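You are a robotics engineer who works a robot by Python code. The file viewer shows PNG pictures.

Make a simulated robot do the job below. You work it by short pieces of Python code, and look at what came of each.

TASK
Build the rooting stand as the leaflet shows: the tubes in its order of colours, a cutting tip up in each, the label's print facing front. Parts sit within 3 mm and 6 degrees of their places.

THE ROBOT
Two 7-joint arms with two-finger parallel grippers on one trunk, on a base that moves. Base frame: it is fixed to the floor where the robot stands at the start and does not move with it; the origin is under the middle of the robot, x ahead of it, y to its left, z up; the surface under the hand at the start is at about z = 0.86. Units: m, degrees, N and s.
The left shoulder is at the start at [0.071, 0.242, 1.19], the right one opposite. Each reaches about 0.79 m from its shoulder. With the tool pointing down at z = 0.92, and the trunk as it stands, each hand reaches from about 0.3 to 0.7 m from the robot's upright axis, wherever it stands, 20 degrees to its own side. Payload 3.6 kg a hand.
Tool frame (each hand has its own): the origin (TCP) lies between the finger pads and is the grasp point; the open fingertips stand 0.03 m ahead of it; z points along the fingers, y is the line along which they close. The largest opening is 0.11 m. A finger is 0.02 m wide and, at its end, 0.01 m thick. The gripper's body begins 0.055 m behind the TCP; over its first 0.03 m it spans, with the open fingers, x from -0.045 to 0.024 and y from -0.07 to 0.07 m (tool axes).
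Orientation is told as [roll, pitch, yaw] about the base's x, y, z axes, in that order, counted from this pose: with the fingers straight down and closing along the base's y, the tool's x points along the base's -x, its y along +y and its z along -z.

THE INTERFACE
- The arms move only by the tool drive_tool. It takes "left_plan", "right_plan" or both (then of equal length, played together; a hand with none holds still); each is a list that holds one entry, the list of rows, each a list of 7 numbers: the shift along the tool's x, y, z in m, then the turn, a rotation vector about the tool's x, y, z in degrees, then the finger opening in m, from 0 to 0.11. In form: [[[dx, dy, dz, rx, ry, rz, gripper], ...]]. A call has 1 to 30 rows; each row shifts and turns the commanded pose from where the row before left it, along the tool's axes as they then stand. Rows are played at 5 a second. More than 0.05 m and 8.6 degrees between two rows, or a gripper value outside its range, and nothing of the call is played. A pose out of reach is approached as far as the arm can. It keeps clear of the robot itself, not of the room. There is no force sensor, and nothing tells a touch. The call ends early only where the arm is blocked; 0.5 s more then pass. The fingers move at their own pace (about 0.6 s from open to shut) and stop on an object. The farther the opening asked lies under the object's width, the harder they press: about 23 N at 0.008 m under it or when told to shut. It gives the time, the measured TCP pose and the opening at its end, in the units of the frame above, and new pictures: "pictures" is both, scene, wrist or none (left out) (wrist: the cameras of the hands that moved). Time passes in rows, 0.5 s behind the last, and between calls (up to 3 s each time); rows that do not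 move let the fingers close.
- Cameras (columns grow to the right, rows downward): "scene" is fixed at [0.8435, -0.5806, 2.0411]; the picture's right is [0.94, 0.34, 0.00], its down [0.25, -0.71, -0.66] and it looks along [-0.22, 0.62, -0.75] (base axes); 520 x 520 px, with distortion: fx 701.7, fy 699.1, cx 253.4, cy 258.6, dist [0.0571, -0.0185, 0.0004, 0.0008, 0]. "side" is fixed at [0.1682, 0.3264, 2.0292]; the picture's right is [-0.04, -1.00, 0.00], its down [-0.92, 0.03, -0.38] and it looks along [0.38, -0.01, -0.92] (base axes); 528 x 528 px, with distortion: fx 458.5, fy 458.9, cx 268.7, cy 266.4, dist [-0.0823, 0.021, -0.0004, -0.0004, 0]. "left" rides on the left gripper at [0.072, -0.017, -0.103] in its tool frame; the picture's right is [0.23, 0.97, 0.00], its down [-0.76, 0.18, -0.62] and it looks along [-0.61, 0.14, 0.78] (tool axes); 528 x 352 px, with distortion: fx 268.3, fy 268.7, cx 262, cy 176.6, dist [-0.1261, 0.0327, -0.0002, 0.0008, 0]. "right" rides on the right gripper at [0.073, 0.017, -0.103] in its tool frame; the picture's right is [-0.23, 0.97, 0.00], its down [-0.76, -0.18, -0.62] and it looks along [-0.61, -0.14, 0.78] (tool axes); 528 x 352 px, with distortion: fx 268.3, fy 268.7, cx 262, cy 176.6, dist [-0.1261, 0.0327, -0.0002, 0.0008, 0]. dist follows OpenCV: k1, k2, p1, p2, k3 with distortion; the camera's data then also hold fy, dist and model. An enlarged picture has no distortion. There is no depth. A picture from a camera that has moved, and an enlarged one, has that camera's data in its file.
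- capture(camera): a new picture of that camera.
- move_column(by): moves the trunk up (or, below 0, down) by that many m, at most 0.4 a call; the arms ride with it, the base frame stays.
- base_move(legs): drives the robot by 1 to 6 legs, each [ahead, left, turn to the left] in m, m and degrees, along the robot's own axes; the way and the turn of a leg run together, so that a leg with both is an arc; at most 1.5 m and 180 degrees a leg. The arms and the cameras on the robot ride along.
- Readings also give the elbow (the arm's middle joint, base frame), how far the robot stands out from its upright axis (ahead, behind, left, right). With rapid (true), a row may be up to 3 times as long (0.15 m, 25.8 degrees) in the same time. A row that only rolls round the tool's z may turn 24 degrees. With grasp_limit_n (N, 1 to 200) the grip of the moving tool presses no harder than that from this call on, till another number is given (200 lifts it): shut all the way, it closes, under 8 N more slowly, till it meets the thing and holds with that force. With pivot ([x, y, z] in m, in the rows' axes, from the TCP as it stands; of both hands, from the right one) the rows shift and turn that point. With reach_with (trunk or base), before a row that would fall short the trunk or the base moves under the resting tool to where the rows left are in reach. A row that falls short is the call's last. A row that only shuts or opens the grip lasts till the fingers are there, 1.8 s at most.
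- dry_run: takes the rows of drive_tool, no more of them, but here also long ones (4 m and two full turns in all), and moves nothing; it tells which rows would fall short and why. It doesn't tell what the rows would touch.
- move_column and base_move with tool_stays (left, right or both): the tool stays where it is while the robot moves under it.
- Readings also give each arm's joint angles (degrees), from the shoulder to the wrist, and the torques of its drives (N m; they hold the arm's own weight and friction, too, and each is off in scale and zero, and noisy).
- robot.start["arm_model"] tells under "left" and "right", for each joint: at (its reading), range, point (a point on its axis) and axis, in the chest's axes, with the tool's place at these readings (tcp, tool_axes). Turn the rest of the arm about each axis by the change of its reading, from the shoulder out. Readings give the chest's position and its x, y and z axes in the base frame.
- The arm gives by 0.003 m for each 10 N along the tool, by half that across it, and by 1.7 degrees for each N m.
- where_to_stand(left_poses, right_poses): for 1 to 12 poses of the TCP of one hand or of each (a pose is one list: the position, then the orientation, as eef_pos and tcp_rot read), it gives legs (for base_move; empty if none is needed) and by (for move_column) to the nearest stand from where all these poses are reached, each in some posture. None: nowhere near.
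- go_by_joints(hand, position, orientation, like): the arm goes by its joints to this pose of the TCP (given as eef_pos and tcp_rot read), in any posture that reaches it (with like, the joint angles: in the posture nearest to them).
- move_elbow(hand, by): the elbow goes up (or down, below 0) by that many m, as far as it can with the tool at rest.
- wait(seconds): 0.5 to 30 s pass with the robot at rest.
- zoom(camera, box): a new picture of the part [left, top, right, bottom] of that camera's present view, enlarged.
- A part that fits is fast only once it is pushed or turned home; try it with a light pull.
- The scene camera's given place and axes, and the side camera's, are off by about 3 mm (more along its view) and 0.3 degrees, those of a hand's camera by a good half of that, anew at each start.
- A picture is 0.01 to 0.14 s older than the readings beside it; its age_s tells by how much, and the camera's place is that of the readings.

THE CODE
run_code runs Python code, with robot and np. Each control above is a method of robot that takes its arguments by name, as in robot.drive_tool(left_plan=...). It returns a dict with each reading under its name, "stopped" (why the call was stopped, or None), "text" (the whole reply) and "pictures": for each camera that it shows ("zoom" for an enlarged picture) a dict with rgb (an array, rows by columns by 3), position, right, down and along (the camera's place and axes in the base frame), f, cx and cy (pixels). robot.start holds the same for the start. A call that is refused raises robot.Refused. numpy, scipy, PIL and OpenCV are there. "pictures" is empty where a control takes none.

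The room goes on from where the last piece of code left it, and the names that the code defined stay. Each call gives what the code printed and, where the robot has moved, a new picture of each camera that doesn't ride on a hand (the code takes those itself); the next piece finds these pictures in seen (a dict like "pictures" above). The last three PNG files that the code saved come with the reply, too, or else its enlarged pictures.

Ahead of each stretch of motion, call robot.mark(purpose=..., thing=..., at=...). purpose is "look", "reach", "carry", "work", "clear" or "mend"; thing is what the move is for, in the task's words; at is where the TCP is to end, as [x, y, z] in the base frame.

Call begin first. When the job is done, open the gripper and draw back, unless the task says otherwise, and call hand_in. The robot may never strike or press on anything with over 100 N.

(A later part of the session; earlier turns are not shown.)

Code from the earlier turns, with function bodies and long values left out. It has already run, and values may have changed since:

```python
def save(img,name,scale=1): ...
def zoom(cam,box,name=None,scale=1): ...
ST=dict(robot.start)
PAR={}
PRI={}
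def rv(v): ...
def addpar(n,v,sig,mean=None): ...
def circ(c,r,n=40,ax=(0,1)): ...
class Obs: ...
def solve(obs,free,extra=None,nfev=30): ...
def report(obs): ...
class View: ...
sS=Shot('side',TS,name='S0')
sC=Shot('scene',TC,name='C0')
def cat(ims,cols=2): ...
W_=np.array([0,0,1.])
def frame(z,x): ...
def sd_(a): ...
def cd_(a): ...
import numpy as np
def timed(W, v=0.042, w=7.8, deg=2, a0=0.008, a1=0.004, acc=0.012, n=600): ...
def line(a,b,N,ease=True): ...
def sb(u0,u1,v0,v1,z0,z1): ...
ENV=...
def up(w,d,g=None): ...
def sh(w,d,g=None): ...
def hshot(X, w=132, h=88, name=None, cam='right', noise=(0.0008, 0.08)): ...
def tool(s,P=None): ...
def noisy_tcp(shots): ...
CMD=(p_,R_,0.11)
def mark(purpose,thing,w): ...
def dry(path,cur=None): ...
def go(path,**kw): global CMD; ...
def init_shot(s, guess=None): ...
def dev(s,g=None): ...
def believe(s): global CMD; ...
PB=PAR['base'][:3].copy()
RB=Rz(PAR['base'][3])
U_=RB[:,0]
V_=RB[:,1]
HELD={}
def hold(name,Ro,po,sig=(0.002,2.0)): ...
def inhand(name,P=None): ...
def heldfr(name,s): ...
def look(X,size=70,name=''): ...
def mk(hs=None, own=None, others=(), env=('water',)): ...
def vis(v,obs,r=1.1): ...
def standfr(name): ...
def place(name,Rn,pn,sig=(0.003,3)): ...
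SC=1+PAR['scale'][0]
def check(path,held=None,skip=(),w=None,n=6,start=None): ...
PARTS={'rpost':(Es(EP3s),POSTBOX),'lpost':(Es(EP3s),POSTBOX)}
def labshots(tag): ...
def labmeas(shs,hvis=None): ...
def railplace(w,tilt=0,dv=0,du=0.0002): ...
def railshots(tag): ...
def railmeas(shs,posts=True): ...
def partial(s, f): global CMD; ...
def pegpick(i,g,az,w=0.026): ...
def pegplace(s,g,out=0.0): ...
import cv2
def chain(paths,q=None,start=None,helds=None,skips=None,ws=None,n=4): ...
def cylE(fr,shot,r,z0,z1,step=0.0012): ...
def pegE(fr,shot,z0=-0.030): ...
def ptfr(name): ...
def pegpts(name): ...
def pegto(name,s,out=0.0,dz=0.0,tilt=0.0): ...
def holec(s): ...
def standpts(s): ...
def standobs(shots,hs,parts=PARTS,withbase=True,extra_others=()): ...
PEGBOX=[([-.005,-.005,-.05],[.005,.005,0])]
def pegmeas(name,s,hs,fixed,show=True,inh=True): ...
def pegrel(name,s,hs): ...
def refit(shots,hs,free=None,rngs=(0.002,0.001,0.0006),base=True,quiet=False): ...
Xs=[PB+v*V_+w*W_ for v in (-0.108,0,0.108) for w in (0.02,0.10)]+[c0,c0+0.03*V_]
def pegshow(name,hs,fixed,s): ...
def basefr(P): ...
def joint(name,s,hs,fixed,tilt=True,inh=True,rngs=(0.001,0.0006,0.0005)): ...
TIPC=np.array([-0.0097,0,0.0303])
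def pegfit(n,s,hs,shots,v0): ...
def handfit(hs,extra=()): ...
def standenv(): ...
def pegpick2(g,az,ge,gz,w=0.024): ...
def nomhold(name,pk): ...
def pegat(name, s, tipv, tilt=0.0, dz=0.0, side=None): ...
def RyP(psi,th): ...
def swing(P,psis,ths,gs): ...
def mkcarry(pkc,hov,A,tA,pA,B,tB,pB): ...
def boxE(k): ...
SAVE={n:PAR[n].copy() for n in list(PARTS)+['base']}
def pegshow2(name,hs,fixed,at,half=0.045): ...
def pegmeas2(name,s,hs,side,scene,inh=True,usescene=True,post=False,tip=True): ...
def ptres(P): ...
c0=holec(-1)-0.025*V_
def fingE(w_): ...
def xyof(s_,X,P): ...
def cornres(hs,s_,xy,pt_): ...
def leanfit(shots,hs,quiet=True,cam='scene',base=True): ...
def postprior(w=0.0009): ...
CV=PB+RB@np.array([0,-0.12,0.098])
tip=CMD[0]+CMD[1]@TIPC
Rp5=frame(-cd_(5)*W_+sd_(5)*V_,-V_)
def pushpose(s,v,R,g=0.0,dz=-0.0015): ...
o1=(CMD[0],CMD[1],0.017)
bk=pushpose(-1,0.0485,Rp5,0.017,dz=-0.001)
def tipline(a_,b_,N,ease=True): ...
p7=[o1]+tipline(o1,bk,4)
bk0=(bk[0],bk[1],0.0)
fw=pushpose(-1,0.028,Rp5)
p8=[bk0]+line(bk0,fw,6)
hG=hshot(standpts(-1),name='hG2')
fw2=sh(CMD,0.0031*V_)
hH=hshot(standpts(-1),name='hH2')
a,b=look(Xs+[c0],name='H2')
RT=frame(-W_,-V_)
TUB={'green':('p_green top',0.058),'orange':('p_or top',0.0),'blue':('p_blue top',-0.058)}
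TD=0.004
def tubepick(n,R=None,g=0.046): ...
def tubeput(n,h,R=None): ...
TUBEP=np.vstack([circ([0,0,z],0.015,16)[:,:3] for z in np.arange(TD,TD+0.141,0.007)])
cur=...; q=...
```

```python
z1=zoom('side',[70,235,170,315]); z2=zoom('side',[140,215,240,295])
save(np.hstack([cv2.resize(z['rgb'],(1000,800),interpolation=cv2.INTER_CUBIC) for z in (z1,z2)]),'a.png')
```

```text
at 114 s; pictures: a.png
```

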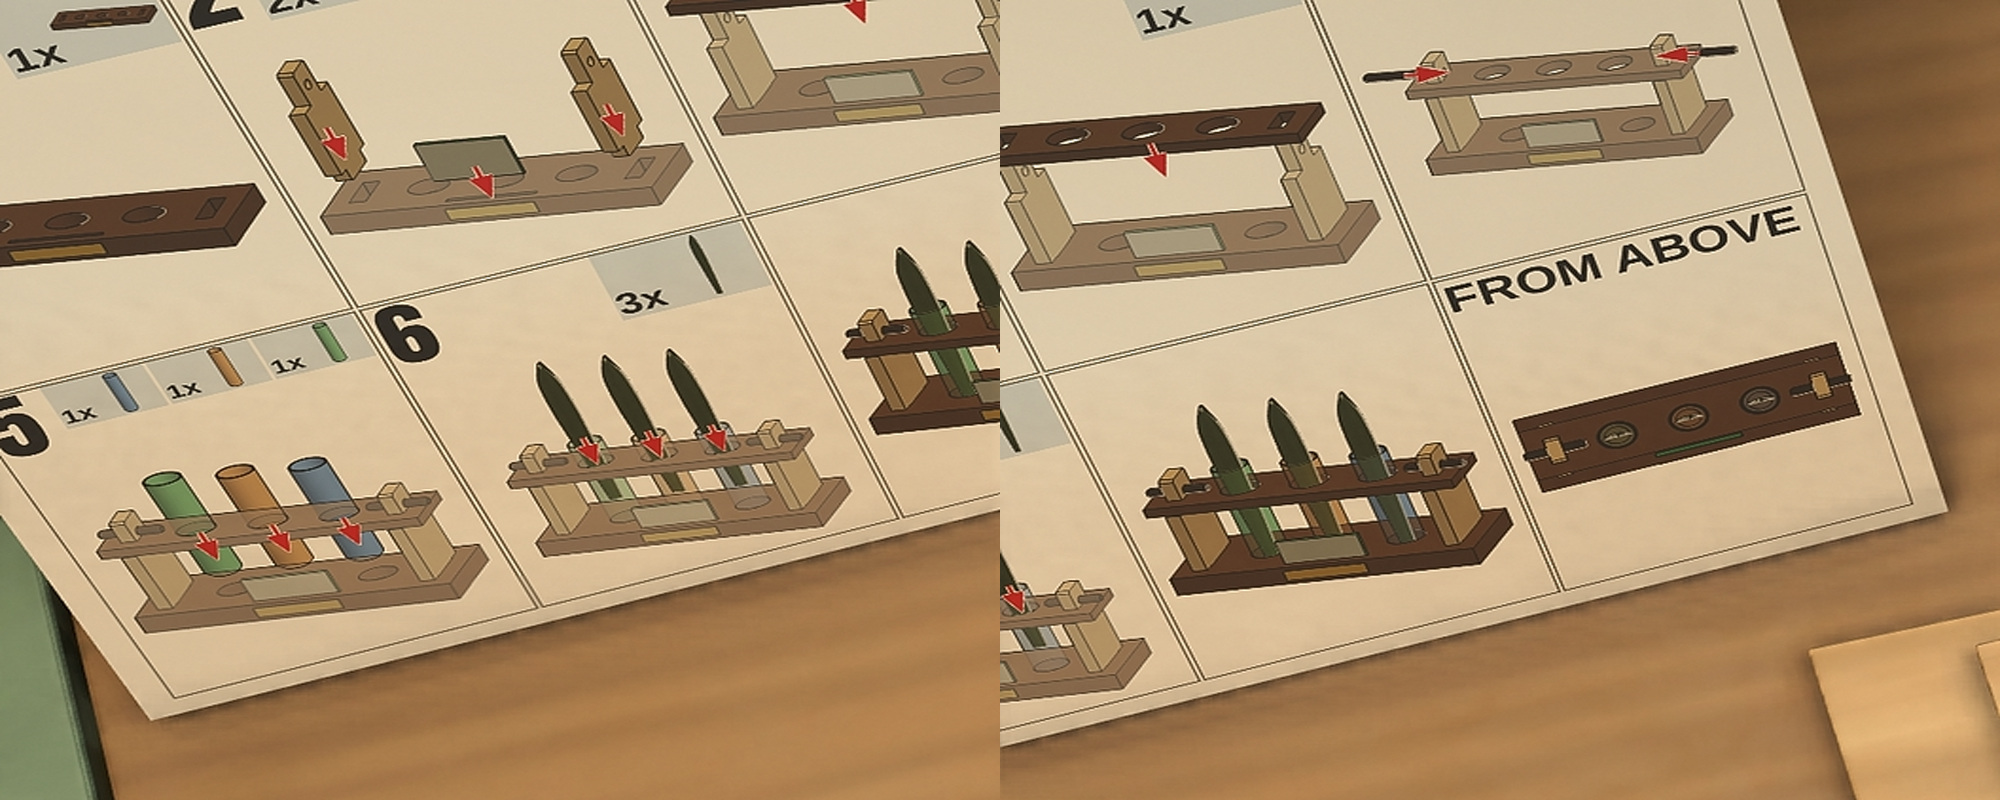

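```python
n='green'; pk=tubepick(n); pre=up(pk,0.045)
s0=sh(CMD,-0.008*V_+0.004*W_)
p1=timed([CMD,s0,up(s0,0.05),sh(s0,0.10*W_-0.04*U_+0.03*V_,0.03),up(pk,0.09),pre])
check(p1,skip=('rpeg',))
mark('reach','green tube',pre)
go(p1); print(ST['right_elbow'])
TP=[PAR[TUB[k][0]] for k in TUB]
def tubeX(P_): return np.vstack([circ(P_-z*W_,0.017,8)[:,:3] for z in (0,0.03,0.06,0.1)])
hP=hshot(np.vstack([tubeX(P_) for P_ in TP]),name='hTg'); init_shot(hP)
a2,b2=look([P_-z*W_ for P_ in TP for z in (0,0.06,0.11)]+Xs,name='tg')
vs=[View(s_,TP[0]-0.04*W_,0.10,660).gam() for s_ in (hP,a2,b2)]
for x in vs:
    for P_ in TP: x.dots(x.uv(circ(P_,0.015,24)[:,:3]),(255,0,0),1)
save(cat([x.img for x in vs],3),'a.png')
```

```text
rows 14 | clear: finger/srail 10@0, finger/green 19@13, finger/rpostt 21@0, finger/water 22@1, finger/rpost 29@0, body/water 35@0
   joints: min margin 25 (J4, row 13), max err 0.0000, end [  80  114  -66  119 -117  113  115] m=25
t=117.5 stopped=None w=0.0456 reading-cmd mm [-3.2  0.6 -1.2] deg [-0.11 -0.26  0.52] q [103.6, 111.3, -82.6, 119.1, -131.3, 127.5, 107.8] tau [2.23, -0.42, 6.68, -0.22, -0.11, -0.13, -0.1] chest z 1.1919
[0.6014, -0.2136, 1.1819]
at 118 s; pictures: scene, side, a.png
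```

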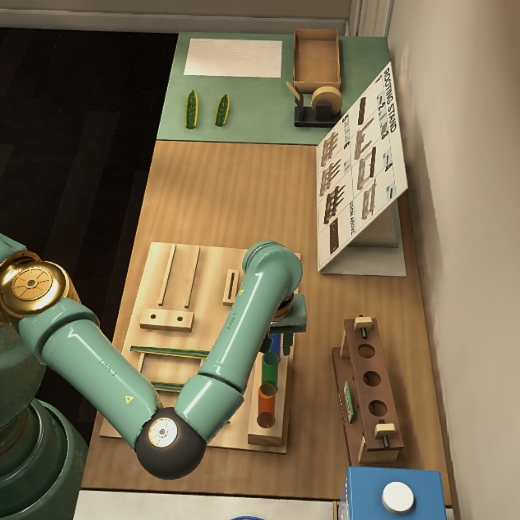

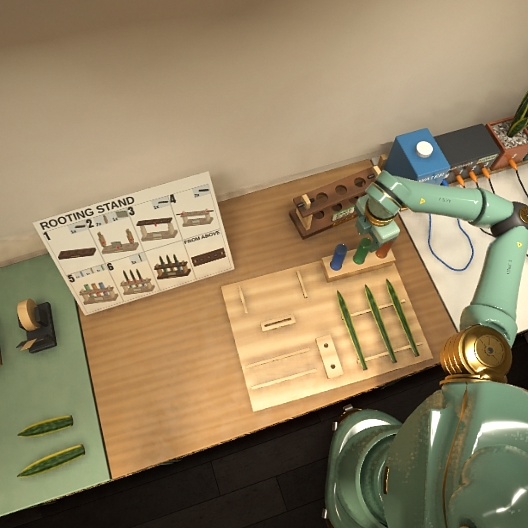

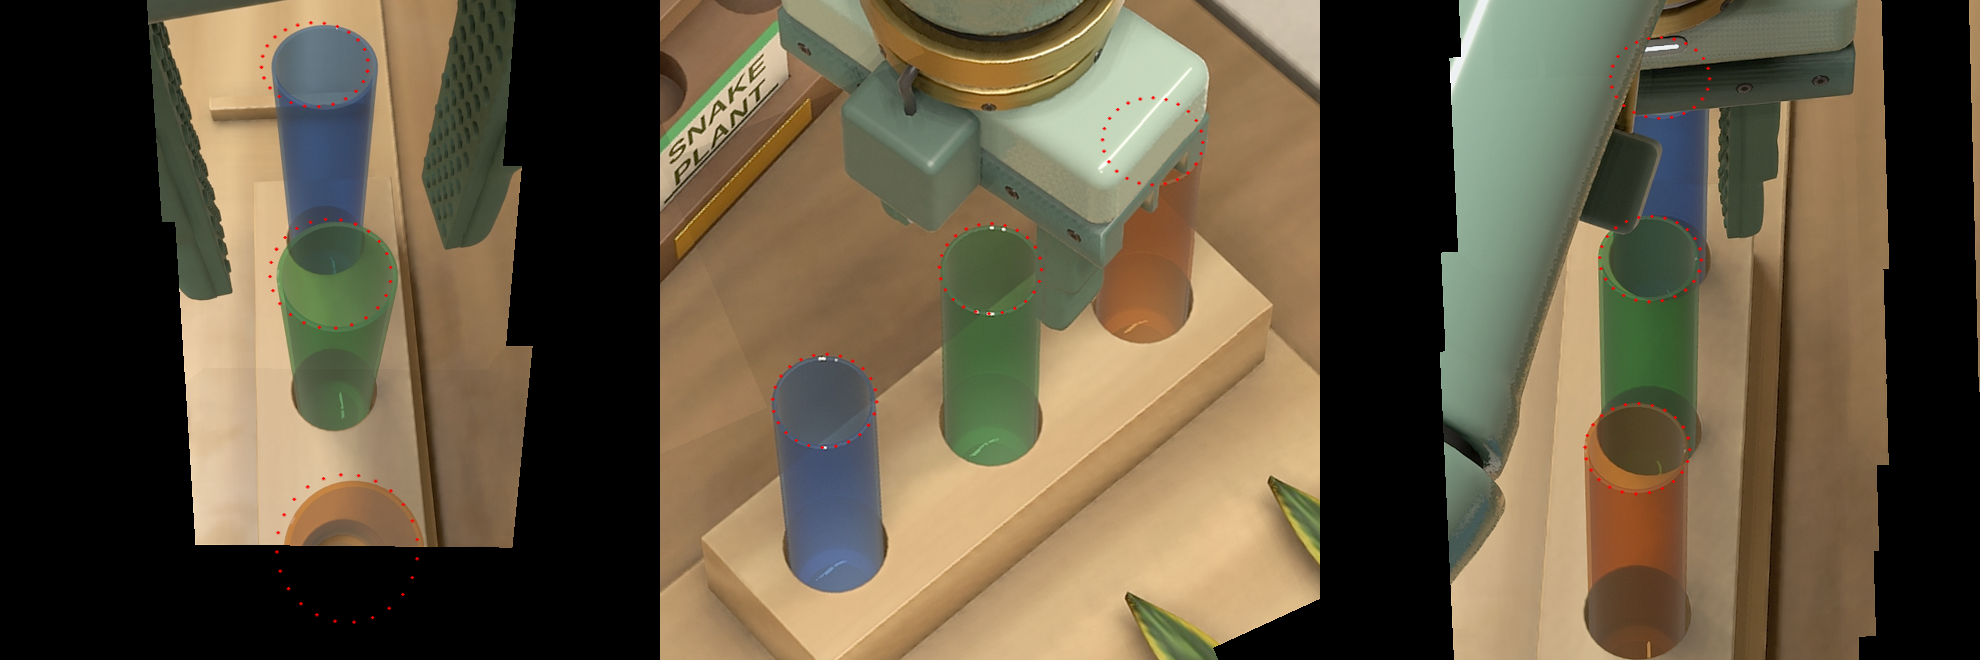

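```python
addpar('tr',np.array([0.0]),[0.001])
def tubeE(fr,s_,z0=-0.095,z1=-0.002,top=True):
    E=cylE(fr,s_,0.015,z0,z1,0.003)
    if top: E=np.vstack([E,circ([0,0,0],0.015,48)])
    def f(P):
        F=E.copy(); F[:,:2]*=(0.015+P['tr'][0])/0.015; return F
    return f
def tubefr(n):
    def f(P): return rv(np.r_[P['tt_'+n],0]),P[TUB[n][0]]
    return f
for n in TUB: addpar('tt_'+n,np.zeros(2),[np.radians(1)]*2)
def tubefit(hs,fixed,names,free=True):
    for r_ in (0.003,0.0012,0.0007,0.0005):
        ob=[Obs(s_,tubefr(n),tubeE(tubefr(n),s_),name=n,sig=0.00015,mask=mk(hs) if s_ in (hs,a2,b2) else None) for n in names for s_ in [hs]+list(fixed)]
        for o in ob: o.search(r_ if o.shot is hs else min(r_,0.0008),thr=1.2)
        solve(ob,[hs.key]+([TUB[n][0] for n in names]+['tt_'+n for n in names]+['tr'] if (r_<0.002 and free) else []),noisy_tcp([hs]))
    report(ob); print(dev(hs)); return ob
ob=tubefit(hP,(a2,b2,sS,sC),list(TUB))
for n in TUB: print(n,PAR[TUB[n][0]],np.degrees(PAR['tt_'+n]).round(2))
print('radius',0.015+PAR['tr'])
vs=[vis(View(s_,TP[0]-0.04*W_,0.10,660).gam(),ob,0.8) for s_ in (hP,a2,b2)]
save(cat([x.img for x in vs],3),'b.png')
ob2=refit([a2,b2],hP,quiet=True)
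pegfit('lpeg',1,hP,(a2,b2),0.0); pegfit('rpeg',-1,hP,(a2,b2),0.0)
```

```text
code94:3: RuntimeWarning: invalid value encountered in arccos
  R,p=fr(PAR); c=R.T@(shot.Rp()[1]-p); d=np.hypot(c[0],c[1]); a0=np.arctan2(c[1],c[0]); da=np.arccos(r/d); E=[]
Traceback (most recent call last):
  File "code138", line 19, in <module>
    ob=tubefit(hP,(a2,b2,sS,sC),list(TUB))
  File "code138", line 16, in tubefit
    for o in ob: o.search(r_ if o.shot is hs else min(r_,0.0008),thr=1.2)
                 ~~~~~~~~^^^^^^^^^^^^^^^^^^^^^^^^^^^^^^^^^^^^^^^^^^^^^^^^
ValueError: cannot convert float NaN to integer
at 118 s; pictures: none, as the robot has not moved
```

```python
def cylE(fr,shot,r,z0,z1,step=0.0012):
    R,p=fr(PAR); c=R.T@(shot.Rp()[1]-p); d=np.hypot(c[0],c[1]); E=[]
    if d<1.5*r: return np.zeros((0,6))
    a0=np.arctan2(c[1],c[0]); da=np.arccos(r/d)
    for a in (a0+da,a0-da):
        for z in np.arange(z0,z1,step): E.append([r*np.cos(a),r*np.sin(a),z,0,0,1])
    return np.array(E)
init_shot(hP)
ob=tubefit(hP,(a2,b2,sS,sC),list(TUB))
for n in TUB: print(n,PAR[TUB[n][0]],np.degrees(PAR['tt_'+n]).round(2))
print('radius',0.015+PAR['tr'])
vs=[vis(View(s_,TP[0]-0.04*W_,0.10,660).gam(),ob,0.8) for s_ in (hP,a2,b2)]
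save(cat([x.img for x in vs],3),'b.png')
ob2=refit([a2,b2],hP,quiet=True)
pegfit('lpeg',1,hP,(a2,b2),0.0); pegfit('rpeg',-1,hP,(a2,b2),0.0)
```

```text
hTg       green      n=108 med|e|=0.02 in=0.95
Stg       green      n= 88 med|e|=0.05 in=0.98
Ctg       green      n= 48 med|e|=0.01 in=0.94
S0        green      n=110 med|e|=0.04 in=0.95
C0        green      n=110 med|e|=0.06 in=0.96
hTg       orange     n= 22 med|e|=0.02 in=1.00
Stg       orange     n= 40 med|e|=0.16 in=0.90
Ctg       orange     n=110 med|e|=0.06 in=0.95
S0        orange     n=110 med|e|=0.06 in=0.93
C0        orange     n=110 med|e|=0.07 in=0.95
hTg       blue       n=102 med|e|=0.05 in=0.97
Stg       blue       n=110 med|e|=0.03 in=0.96
Ctg       blue       n=  5 med|e|=0.01 in=1.00
S0        blue       n=110 med|e|=0.04 in=0.92
C0        blue       n=110 med|e|=0.04 in=0.97
true-cmd mm [-2.69  1.2  -0.82] deg [-0.16 -0.27  0.44]
green [0.651  0.0628 1.0081] [ 0.03 -0.06]
orange [ 0.6662 -0.0004  1.0082] [-0.08 -0.08]
blue [0.6358 0.126  1.0081] [ 0.06 -0.05]
radius [0.015]
plate shift uvw mm [ 0.05 -0.09 -0.02] yaw 0.026
rpost [-0.58  0.26  0.45] [-0.29 -0.07  0.69]
lpost [-0.02  0.5   0.61] [ 0.08 -0.12 -0.41]
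slabel [-0.04 -0.34  0.32] [0.1  0.02 0.09]
srail [-0.97  0.53  0.33] [-0.    0.2  -0.17]
Stg       lpeg       n= 61 med|e|=0.06 in=0.97
Ctg       lpeg       n= 52 med|e|=0.19 in=0.73
lpeg [ 0.33 -0.23  0.4 ] [-0.11  0.   -0.45]
outer end - hole [ 0.55 24.35 -0.9 ]
Ctg       rpeg       n= 53 med|e|=0.14 in=0.91
rpeg [-0.22  0.94  0.01] [-0.03 -0.    0.77]
outer end - hole [  0.49 -24.75  -1.13]
at 118 s; pictures: b.png, a.png
```

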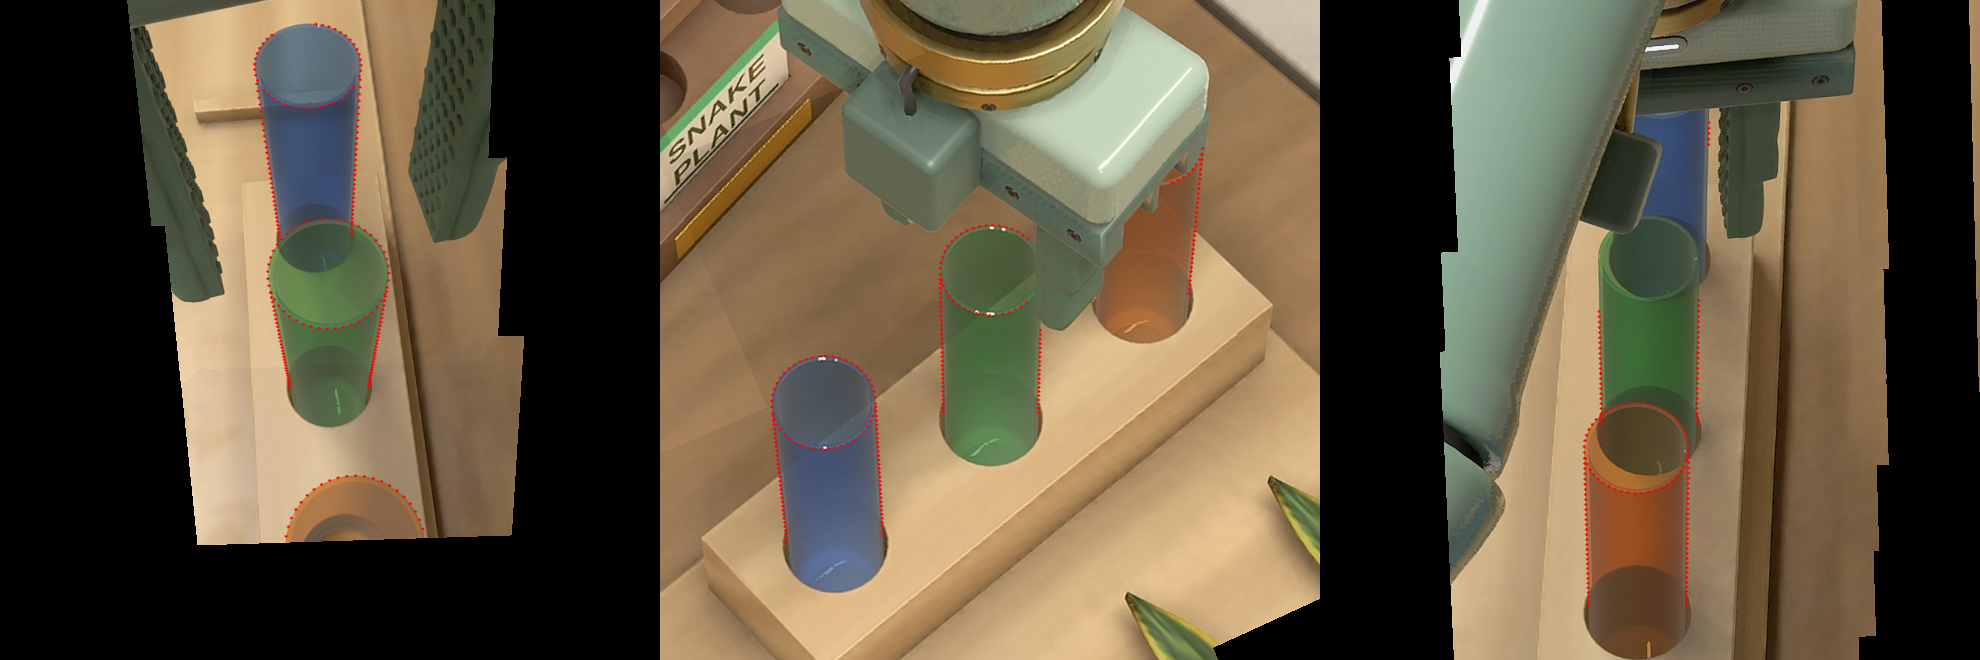

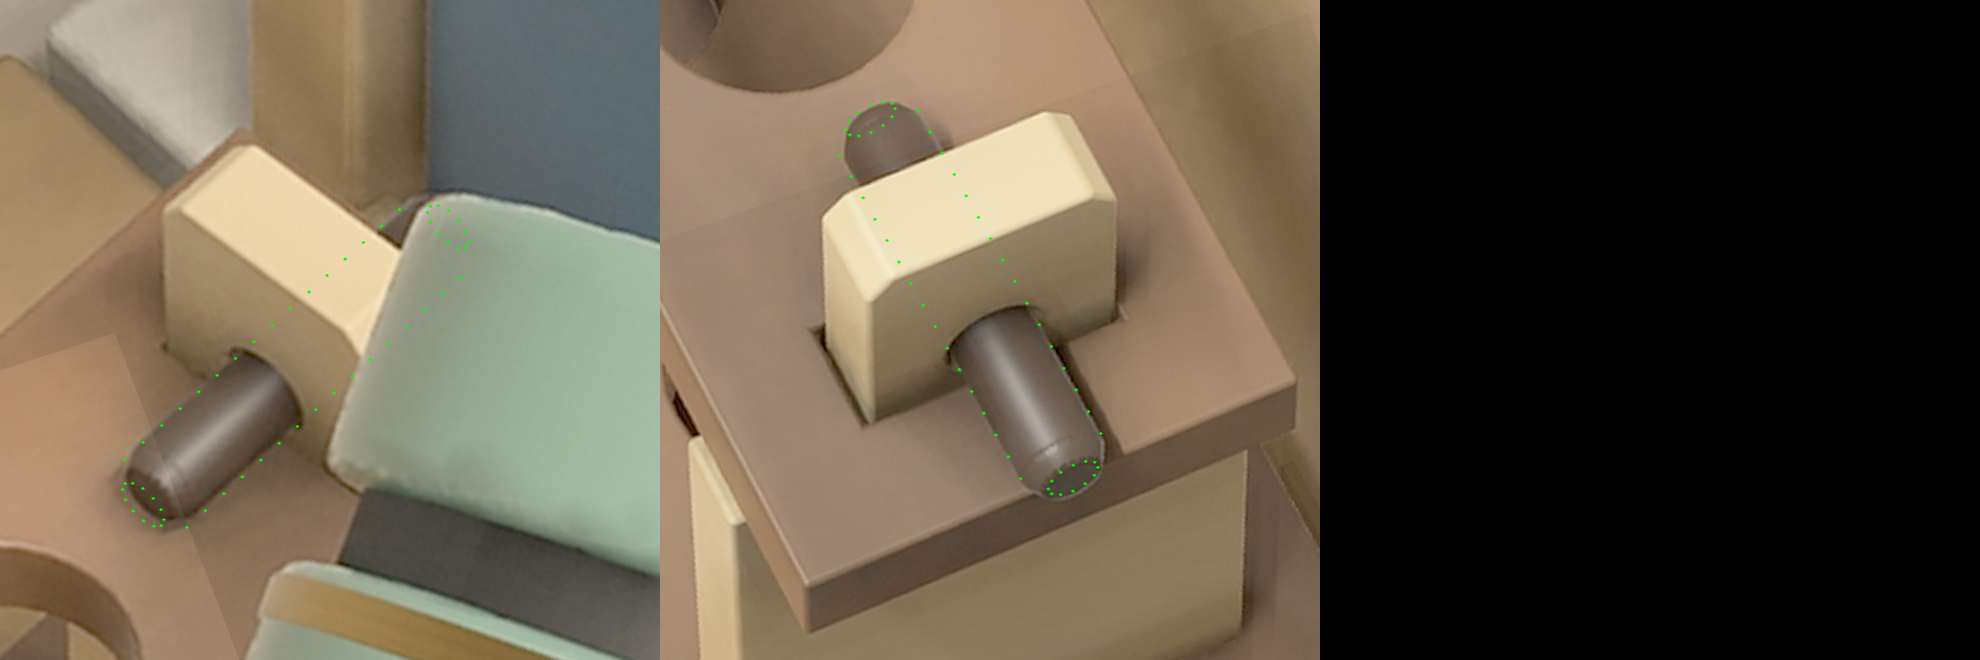

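```python
SAVE={n:PAR[n].copy() for n in list(PARTS)+['base']}
def grabtube(n,hs):
    global CMD
    partial(hs,0.8); pk=tubepick(n,g=0.040); pkc=(pk[0],pk[1],0.0)
    p2=line(CMD,pk,5)+[pk,pkc]; check(p2,skip=(n,),w=0.04)
    mark('reach',n+' tube',pk); go(p2,grasp_limit_n=14)
    P_=PAR[TUB[n][0]]
    h=hshot(np.vstack([tubeX(PAR[TUB[k][0]]) for k in TUB if k in ENV]),name='hQ'+n); init_shot(h)
    a_,b_=look([P_-z*W_ for z in (0,0.06,0.11)],name='q'+n)
    vs=[View(s_,P_-0.04*W_,0.08,660).gam() for s_ in (h,a_,b_)]
    for x in vs: x.model(tubefr(n),tubeE(tubefr(n),x.shot)(PAR),(255,0,0),0.8)
    save(cat([x.img for x in vs],3),'a.png'); return h,a_,b_
hQ,a2,b2=grabtube('green',hP)
```

```text
rows 7 | clear: finger/blue 35@1, finger/orange 38@4, body/blue 62@4, body/orange 63@4, arm/orange 138@4, arm/blue 144@6
   joints: min margin 25 (J4, row 4), max err 0.0000, end [  91  113  -83  119 -122  109  117] m=24
t=120.4 stopped=None w=0.0291 reading-cmd mm [-1.6  1.4 -1.4] deg [-0.09 -0.04 -0.28] q [107.5, 112.7, -93.8, 119.7, -130.6, 118.2, 113.1] tau [0.68, -2.5, 4.83, -0.18, -0.15, -0.34, 0.05] chest z 1.1922
at 120 s; pictures: scene, side, a.png
```

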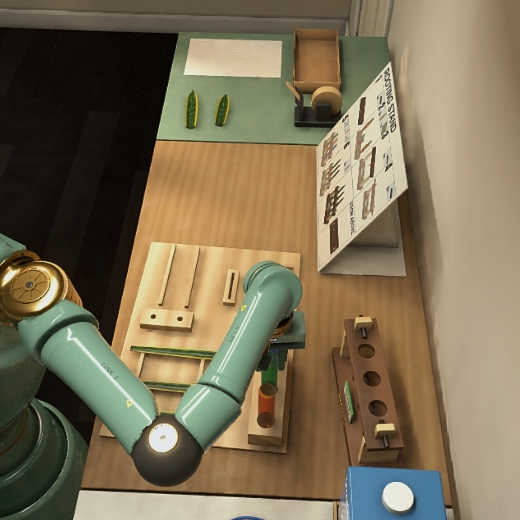

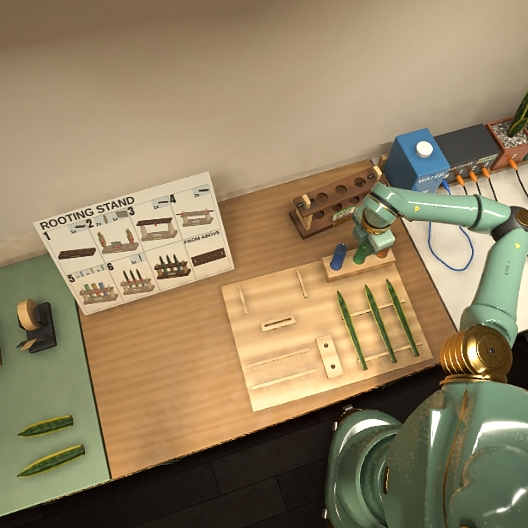

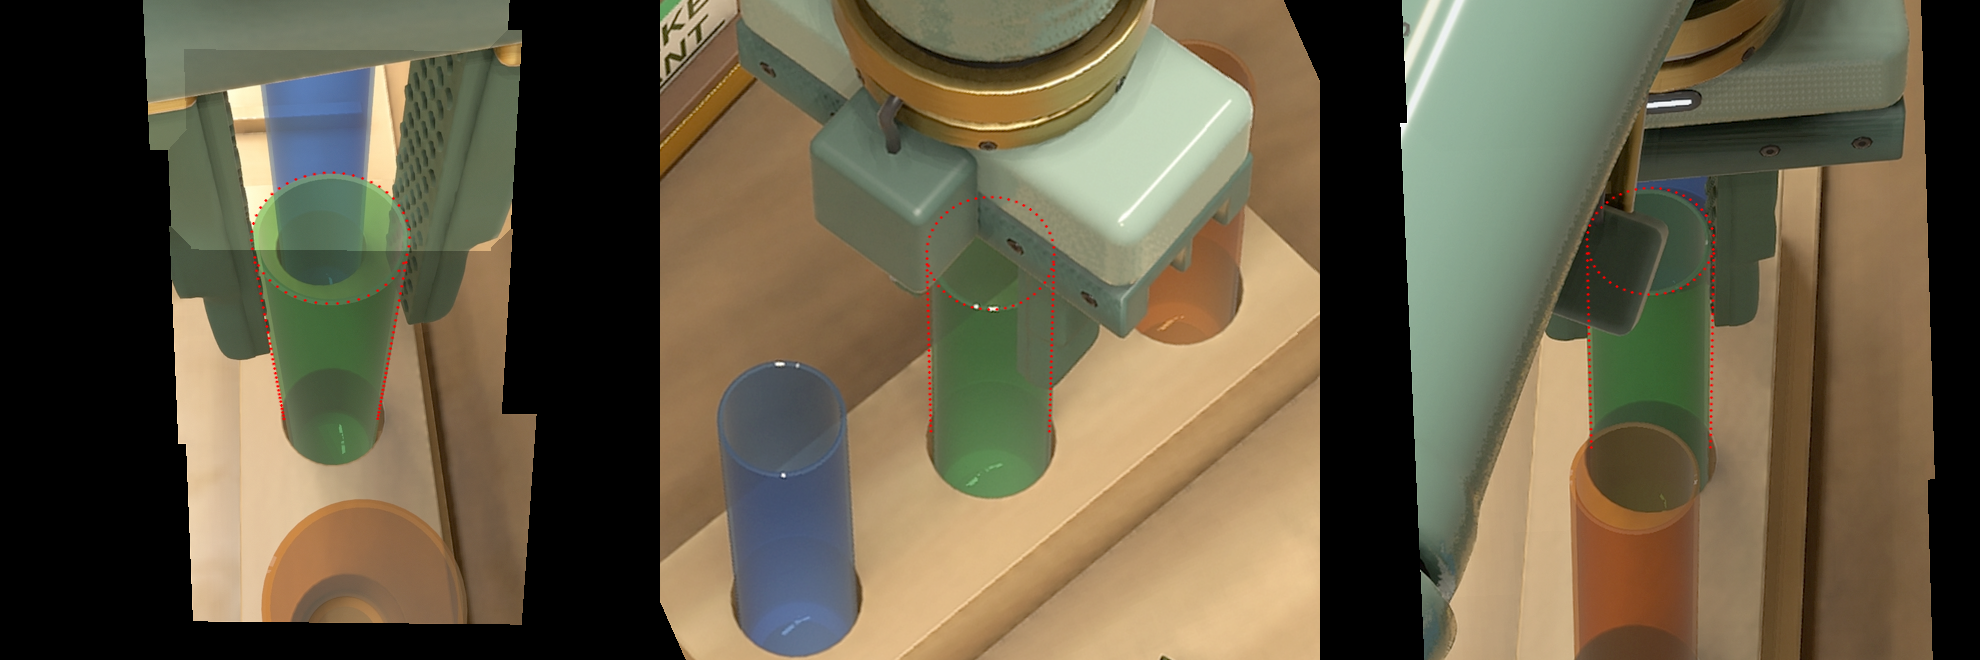

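```python
def tubeheld(n,hs,fixed):
    names=[k for k in TUB if k in ENV]
    keep={k:PAR[k].copy() for k in [TUB[m][0] for m in names]+['tt_'+m for m in names]}
    for r_ in (0.002,0.001,0.0005):
        ob=[Obs(s_,tubefr(m),tubeE(tubefr(m),s_),name=m,sig=0.00015,mask=mk(hs)) for m in names for s_ in [hs]+(list(fixed) if m==n else [])]
        for o in ob: o.search(r_,thr=1.2)
        solve(ob,[hs.key]+([TUB[n][0],'tt_'+n] if r_<0.0015 else []),noisy_tcp([hs]))
    report(ob); print(dev(hs),'tube moved',((PAR[TUB[n][0]]-keep[TUB[n][0]])*1e3).round(2),np.degrees(PAR['tt_'+n]).round(2))
    R,p=tool(hs); Rw,pw=tubefr(n)(PAR); hold('ht_'+n,R.T@Rw,R.T@(pw-p),sig=(0.0006,0.5)); print('in hand',(HELD['ht_'+n][1]*1e3).round(2),np.degrees(HELD['ht_'+n][0][:2,2]).round(2))
    ENV.pop(n)
def tubeto(n,h,du=-0.0004,dv=0.0002):
    # the tube upright, its foot at height h over the plate's top
    Ro,po=inhand('ht_'+n); ax=Ro[:,2]; R0=RT; a_=R0@ax; c_=np.cross(a_,W_); R=rv(c_/max(np.linalg.norm(c_),1e-9)*np.arcsin(np.linalg.norm(c_)))@R0
    return (PB+(TUB[n][1]*SC+dv)*V_+du*U_+(h+0.14)*W_-R@po,R,0.0)
def tubecarry(n):
    pkc=CMD; hov=tubeto(n,0.110)
    l0=[up(pkc,d) for d in (0.005,0.015,0.030)]
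    p3=l0+timed([l0[-1],up(pkc,0.075),up(pkc,0.135),sh(hov,0.03*W_-0.03*U_),up(hov,0.015),hov],a0=0.02)
    check(p3,held=TUBEP,w=0.03,skip=('tubeblock','tray','table')); return p3,hov
tubeheld('green',hQ,(a2,b2))
p3,hov=tubecarry('green'); print(dry(p3))
```

```text
hQgreen   green      n= 86 med|e|=0.04 in=0.97
Sqgreen   green      n= 41 med|e|=0.08 in=0.95
Cqgreen   green      n= 10 med|e|=0.10 in=0.80
hQgreen   orange     n= 27 med|e|=0.03 in=1.00
hQgreen   blue       n= 44 med|e|=0.03 in=1.00
true-cmd mm [-0.73  0.02 -0.46] deg [-0.16 -0.01 -0.36] tube moved [-0.59 -0.62 -0.03] [ 0.15 -0.27]
in hand [0.64 0.11 3.57] [0.19 0.37]
rows 15 | clear: held/lpeg 12@14, held/srail 17@14, held/blue 26@7, held/lpostt 29@14, finger/blue 36@0, held/orange 36@4
   joints: min margin 25 (J4, row 0), max err 0.0000, end [ -12  111   16   60 -110  118   83] m=36
every row is in reach
at 120 s; pictures: scene, side
```

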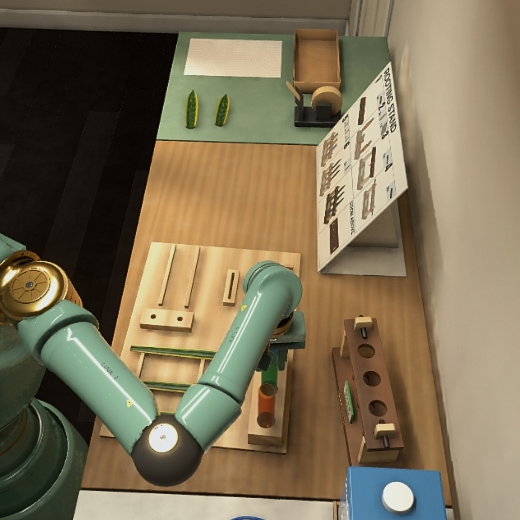

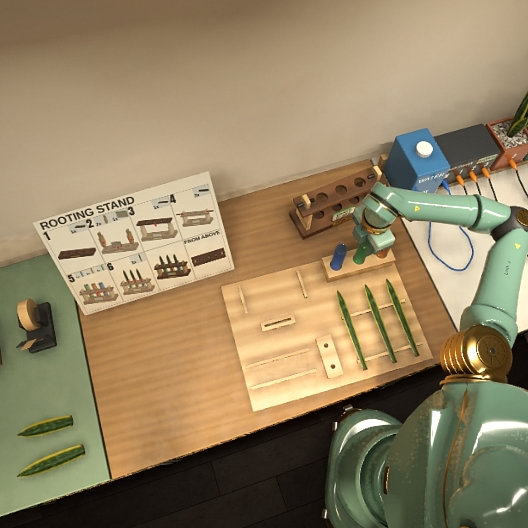

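```python
mark('carry','green tube',hov)
go(p3); print(ST['right_elbow'])
ALLPTS=[PB+v*V_+u*U_+w*W_ for v in np.arange(-0.13,0.131,0.026) for u in (-0.04,0,0.04) for w in (0.0,0.092,0.12)]
TUBEBOX=[([-.015,-.015,-.14],[.015,.015,0])]
PEGOTH=[(standfr('lpeg'),PEGBOX),(standfr('rpeg'),PEGBOX)]
PLACED=[]
def tubemeas(n,tag,inh=True,stand=False):
    nm='ht_'+n; Ro,po=inhand(nm); top=CMD[0]+CMD[1]@po
    hs=hshot(np.vstack([ALLPTS,tubeX(top),tubeX(top-0.04*W_)]),name='hT'+n+tag); init_shot(hs)
    a_,b_=look([top-z*W_ for z in (0.02,0.07,0.12,0.15)]+Xs,name='t'+n+tag)
    fr=heldfr(nm,hs); oth=[(standfr(m),PARTS[m][1]) for m in PARTS]; ex=[(fr,TUBEBOX)]+PEGOTH+[(standfr('s'+m),TUBEBOX) for m in PLACED]
    if stand:
        ob=standobs([a_,b_],hs,extra_others=ex)
        for r_ in (0.002,0.001,0.0006):
            for o in ob: o.search(r_,thr=1.5)
            solve(ob,list(PARTS))
        for m in PARTS: print(m,(PAR[m][:3]*1e3).round(2),np.degrees(PAR[m][3:]).round(2))
    obS=standobs([hs],hs,extra_others=ex)
    for r_ in (0.004,0.002,0.001):
        for o in obS: o.search(r_,thr=1.5)
        solve(obS,[hs.key],noisy_tcp([hs]))
    for r_ in (0.0015,0.0008,0.0005):
        obG=[Obs(s_,fr,tubeE(fr,s_,-0.13),name='tube',sig=0.00015,mask=mk(hs,None,oth)) for s_ in (hs,a_,b_)]
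        for o in obG+obS: o.search(r_,thr=1.2)
        solve(obG+obS,[hs.key]+([nm] if inh else []),noisy_tcp([hs]))
    report(obS+obG); print(dev(hs),'| in hand',(PAR[nm][:3]*1e3).round(2),np.degrees(PAR[nm][3:]).round(2))
    R,p=fr(PAR); c=PB+TUB[n][1]*SC*V_
    print('top uvw',((p-c)@RB*1e3).round(2),'foot',((p-0.14*R[:,2]-c)@RB*1e3).round(2))
    save(cat([vis(View(s_,top-0.1*W_,0.10,660).gam(),obS+obG,0.7).img for s_ in (hs,a_,b_)],3),'a.png')
    return hs,a_,b_
hA,aA,bA=tubemeas('green','A')
```

```text
t=123.9 stopped=None w=0.0291 reading-cmd mm [ 0.   0.3 -0.4] deg [0.14 0.42 0.02] q [-15.9, 107.5, 26.5, 58.9, -119.7, 123.9, 80.2] tau [8.38, 14.71, 5.41, -1.07, -0.15, -0.25, 0.12] chest z 1.19
[0.6256, -0.0629, 1.2727]
hTgreenA  slabel     n=  8 med|e|=0.11 in=1.00
hTgreenA  srail      n= 77 med|e|=0.13 in=0.96
hTgreenA  base       n= 48 med|e|=0.08 in=0.98
hTgreenA  tube       n=112 med|e|=0.02 in=0.96
StgreenA  tube       n= 86 med|e|=0.05 in=0.97
CtgreenA  tube       n= 57 med|e|=0.03 in=1.00
true-cmd mm [ 1.38 -0.69  0.06] deg [ 0.    0.33 -0.04] | in hand [0.28 0.02 0.09] [-0.09  0.18  0.  ]
top uvw [  0.59  -1.19 249.97] foot [ -0.37  -1.31 109.98]
at 124 s; pictures: scene, side, a.png
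```

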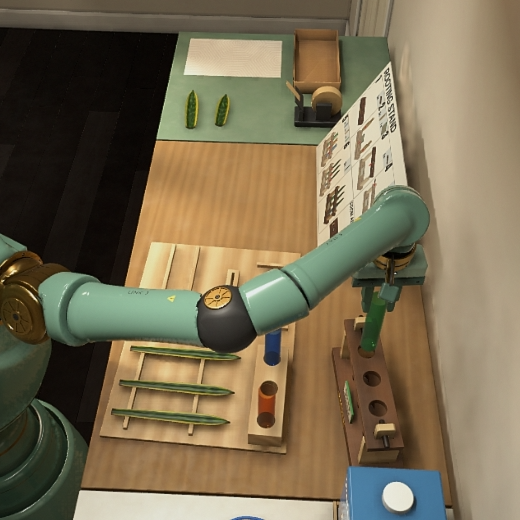

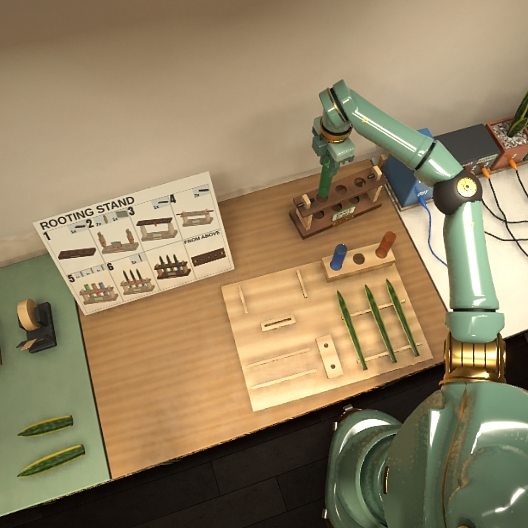

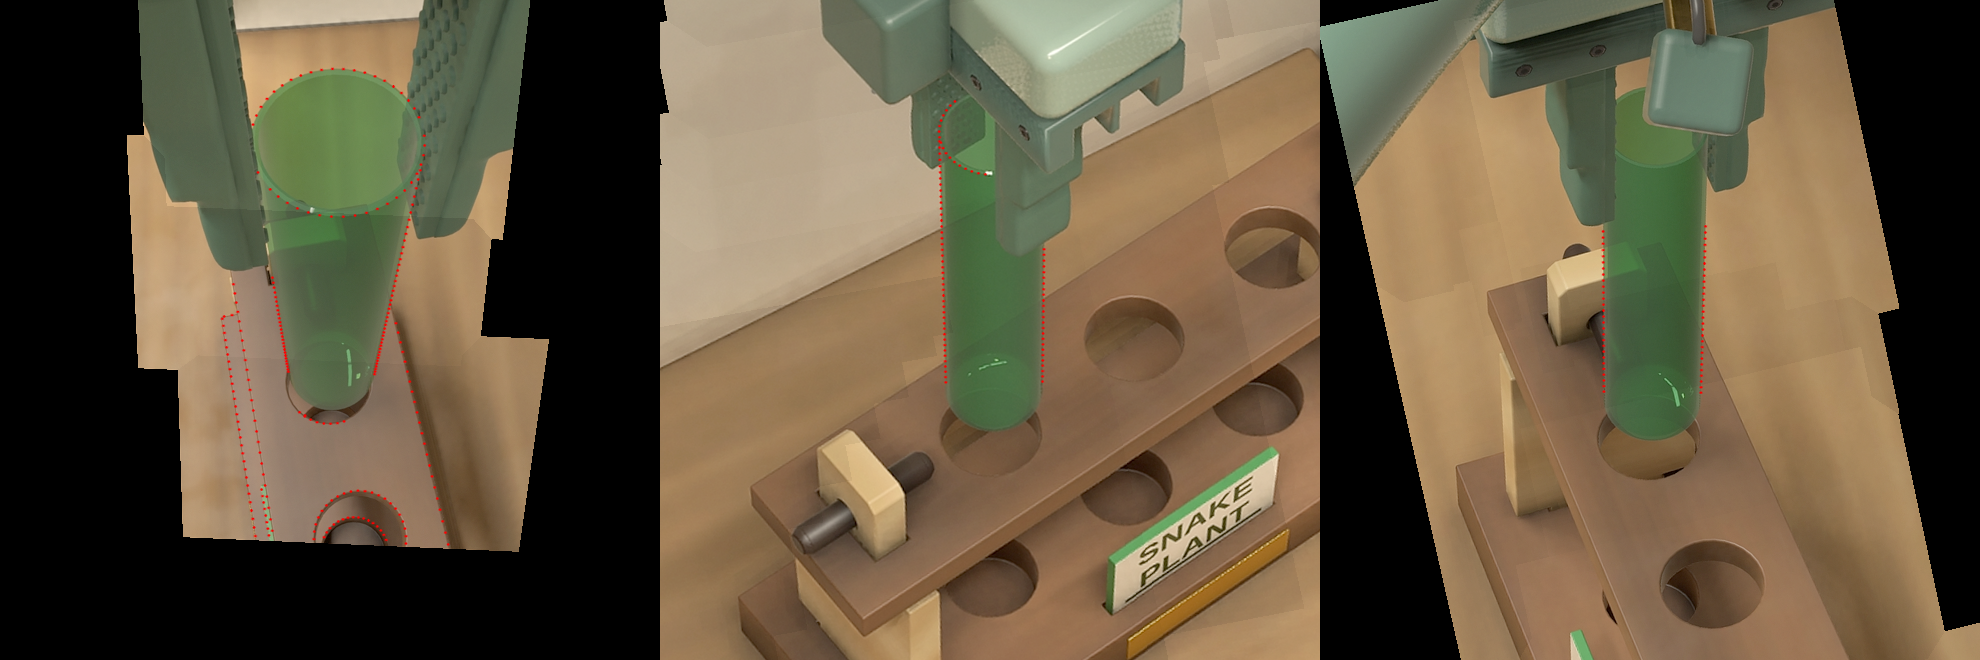

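```python
def tubedown(n,hs,hend,f=0.85):
    partial(hs,f)
    rail=PAR['srail']; ru=rail[0]-rail[5]*TUB[n][1]; rv_=rail[1]
    e=tubeto(n,0.097,0.8*ru,0.8*rv_); m=tubeto(n,0.075,0.7*ru,0.7*rv_); z=tubeto(n,hend,0.35*ru,0.35*rv_)
    k=int(np.ceil((0.075-hend)/0.016))
    p=[line(CMD,e,2,False)[0],e,tubeto(n,0.088,0.8*ru,0.8*rv_),m]+line(m,z,k,False)[:-1]+[up(z,0.004),z]
    print([round(float((x[0][2]-z[0][2]+hend)*1e3)) for x in p]); return p,z
p4,z=tubedown('green',hA,0.005)
mark('carry','green tube',tubeto('green',-0.016))
go(p4)
hB,aB,bB=tubemeas('green','B',stand=True)
```

```text
[103, 97, 88, 75, 61, 47, 33, 19, 9, 5]
t=126.3 stopped=None w=0.0291 reading-cmd mm [ 0.7 -0.4 -2.6] deg [-0.02 -0.2  -0.18] q [-23.4, 98.5, 27.0, 67.4, -115.5, 107.2, 93.1] tau [7.82, 14.31, 6.01, -0.75, -0.21, -0.07, -0.05] chest z 1.19
rpost [-0.55 -0.17  0.64] [-0.05 -0.05 -0.62]
lpost [-0.03  0.49  0.45] [ 0.12 -0.07 -0.34]
slabel [-0.05 -0.41  0.53] [0.1  0.04 0.03]
srail [-0.56 -0.21  0.49] [-0.19  0.24 -0.45]
hTgreenB  lpost      n= 37 med|e|=0.10 in=0.95
hTgreenB  srail      n= 73 med|e|=0.08 in=0.97
hTgreenB  base       n= 52 med|e|=0.09 in=0.94
hTgreenB  tube       n= 75 med|e|=0.08 in=0.96
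StgreenB  tube       n= 45 med|e|=0.07 in=0.96
CtgreenB  tube       n=  5 med|e|=0.03 in=1.00
true-cmd mm [ 0.83 -1.61 -2.15] deg [-0.08 -0.07 -0.2 ] | in hand [-0.02 -0.    0.39] [-0.06 -0.13 -0.  ]
top uvw [ -0.13  -1.41 142.54] foot [ 0.04 -0.91  2.54]
at 126 s; pictures: scene, side, a.png
```

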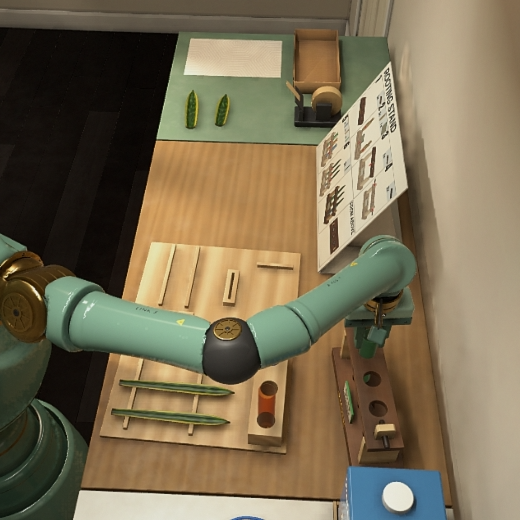

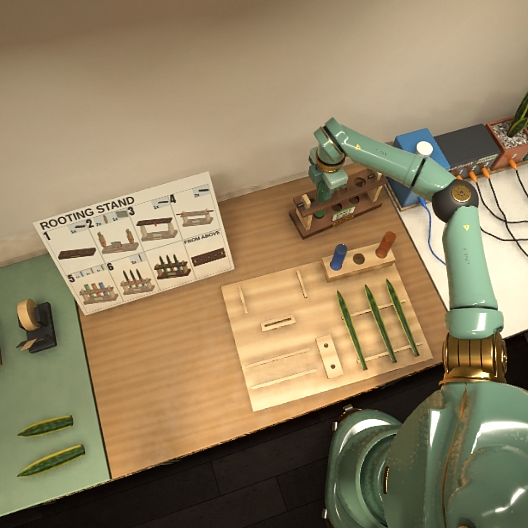

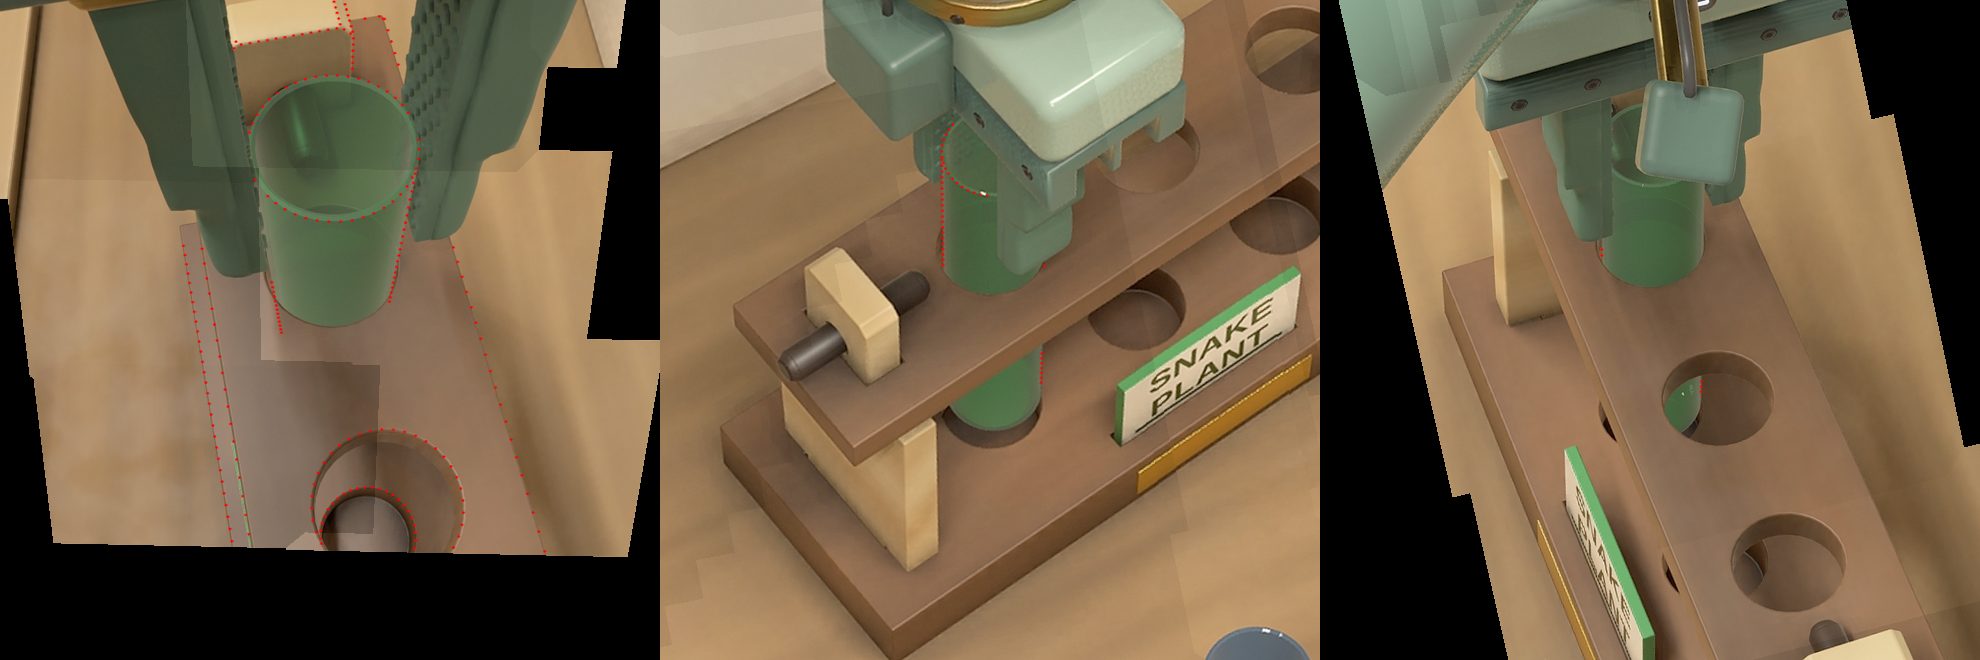

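```python
def tubeseat(n,hs,h=-0.0168):
    believe(hs); e=tubeto(n,-0.001,-0.0002,0.0); z=tubeto(n,h,-0.0002,0.0)
    return [e]+line(e,z,4,False)[:-1]+[up(z,0.001),z],z
p5,z=tubeseat('green',hB)
mark('carry','green tube',z)
go(p5)
hC,aC,bC=tubemeas('green','C',stand=True)
```

```text
t=127.6 stopped=None w=0.0291 reading-cmd mm [-1.6  1.7  2. ] deg [ 0.24 -0.01  0.32] q [-26.5, 98.3, 27.1, 67.8, -112.8, 103.2, 94.8] tau [6.89, 13.61, 5.12, -1.02, -0.07, -0.28, -0.01] chest z 1.1901
rpost [-0.55  0.29  0.38] [ 0.1  -0.01  0.04]
lpost [-0.02  0.48  0.49] [ 0.11 -0.07 -0.32]
slabel [-0.05 -0.41  0.5 ] [0.08 0.04 0.02]
srail [-0.52 -0.25  0.41] [-0.23  0.13 -0.45]
hTgreenC  lpost      n= 15 med|e|=0.13 in=0.93
hTgreenC  srail      n= 74 med|e|=0.08 in=0.93
hTgreenC  base       n= 50 med|e|=0.08 in=0.98
hTgreenC  tube       n= 58 med|e|=0.04 in=0.95
StgreenC  tube       n= 44 med|e|=0.06 in=0.91
CtgreenC  tube       n= 10 med|e|=0.03 in=1.00
true-cmd mm [-0.49 -0.07  1.36] deg [0.24 0.14 0.27] | in hand [ 0.14 -0.01  0.2 ] [ 0.01 -0.02 -0.  ]
top uvw [ -0.69   0.02 124.76] foot [ -0.62   0.41 -15.24]
at 128 s; pictures: scene, side, a.png
```

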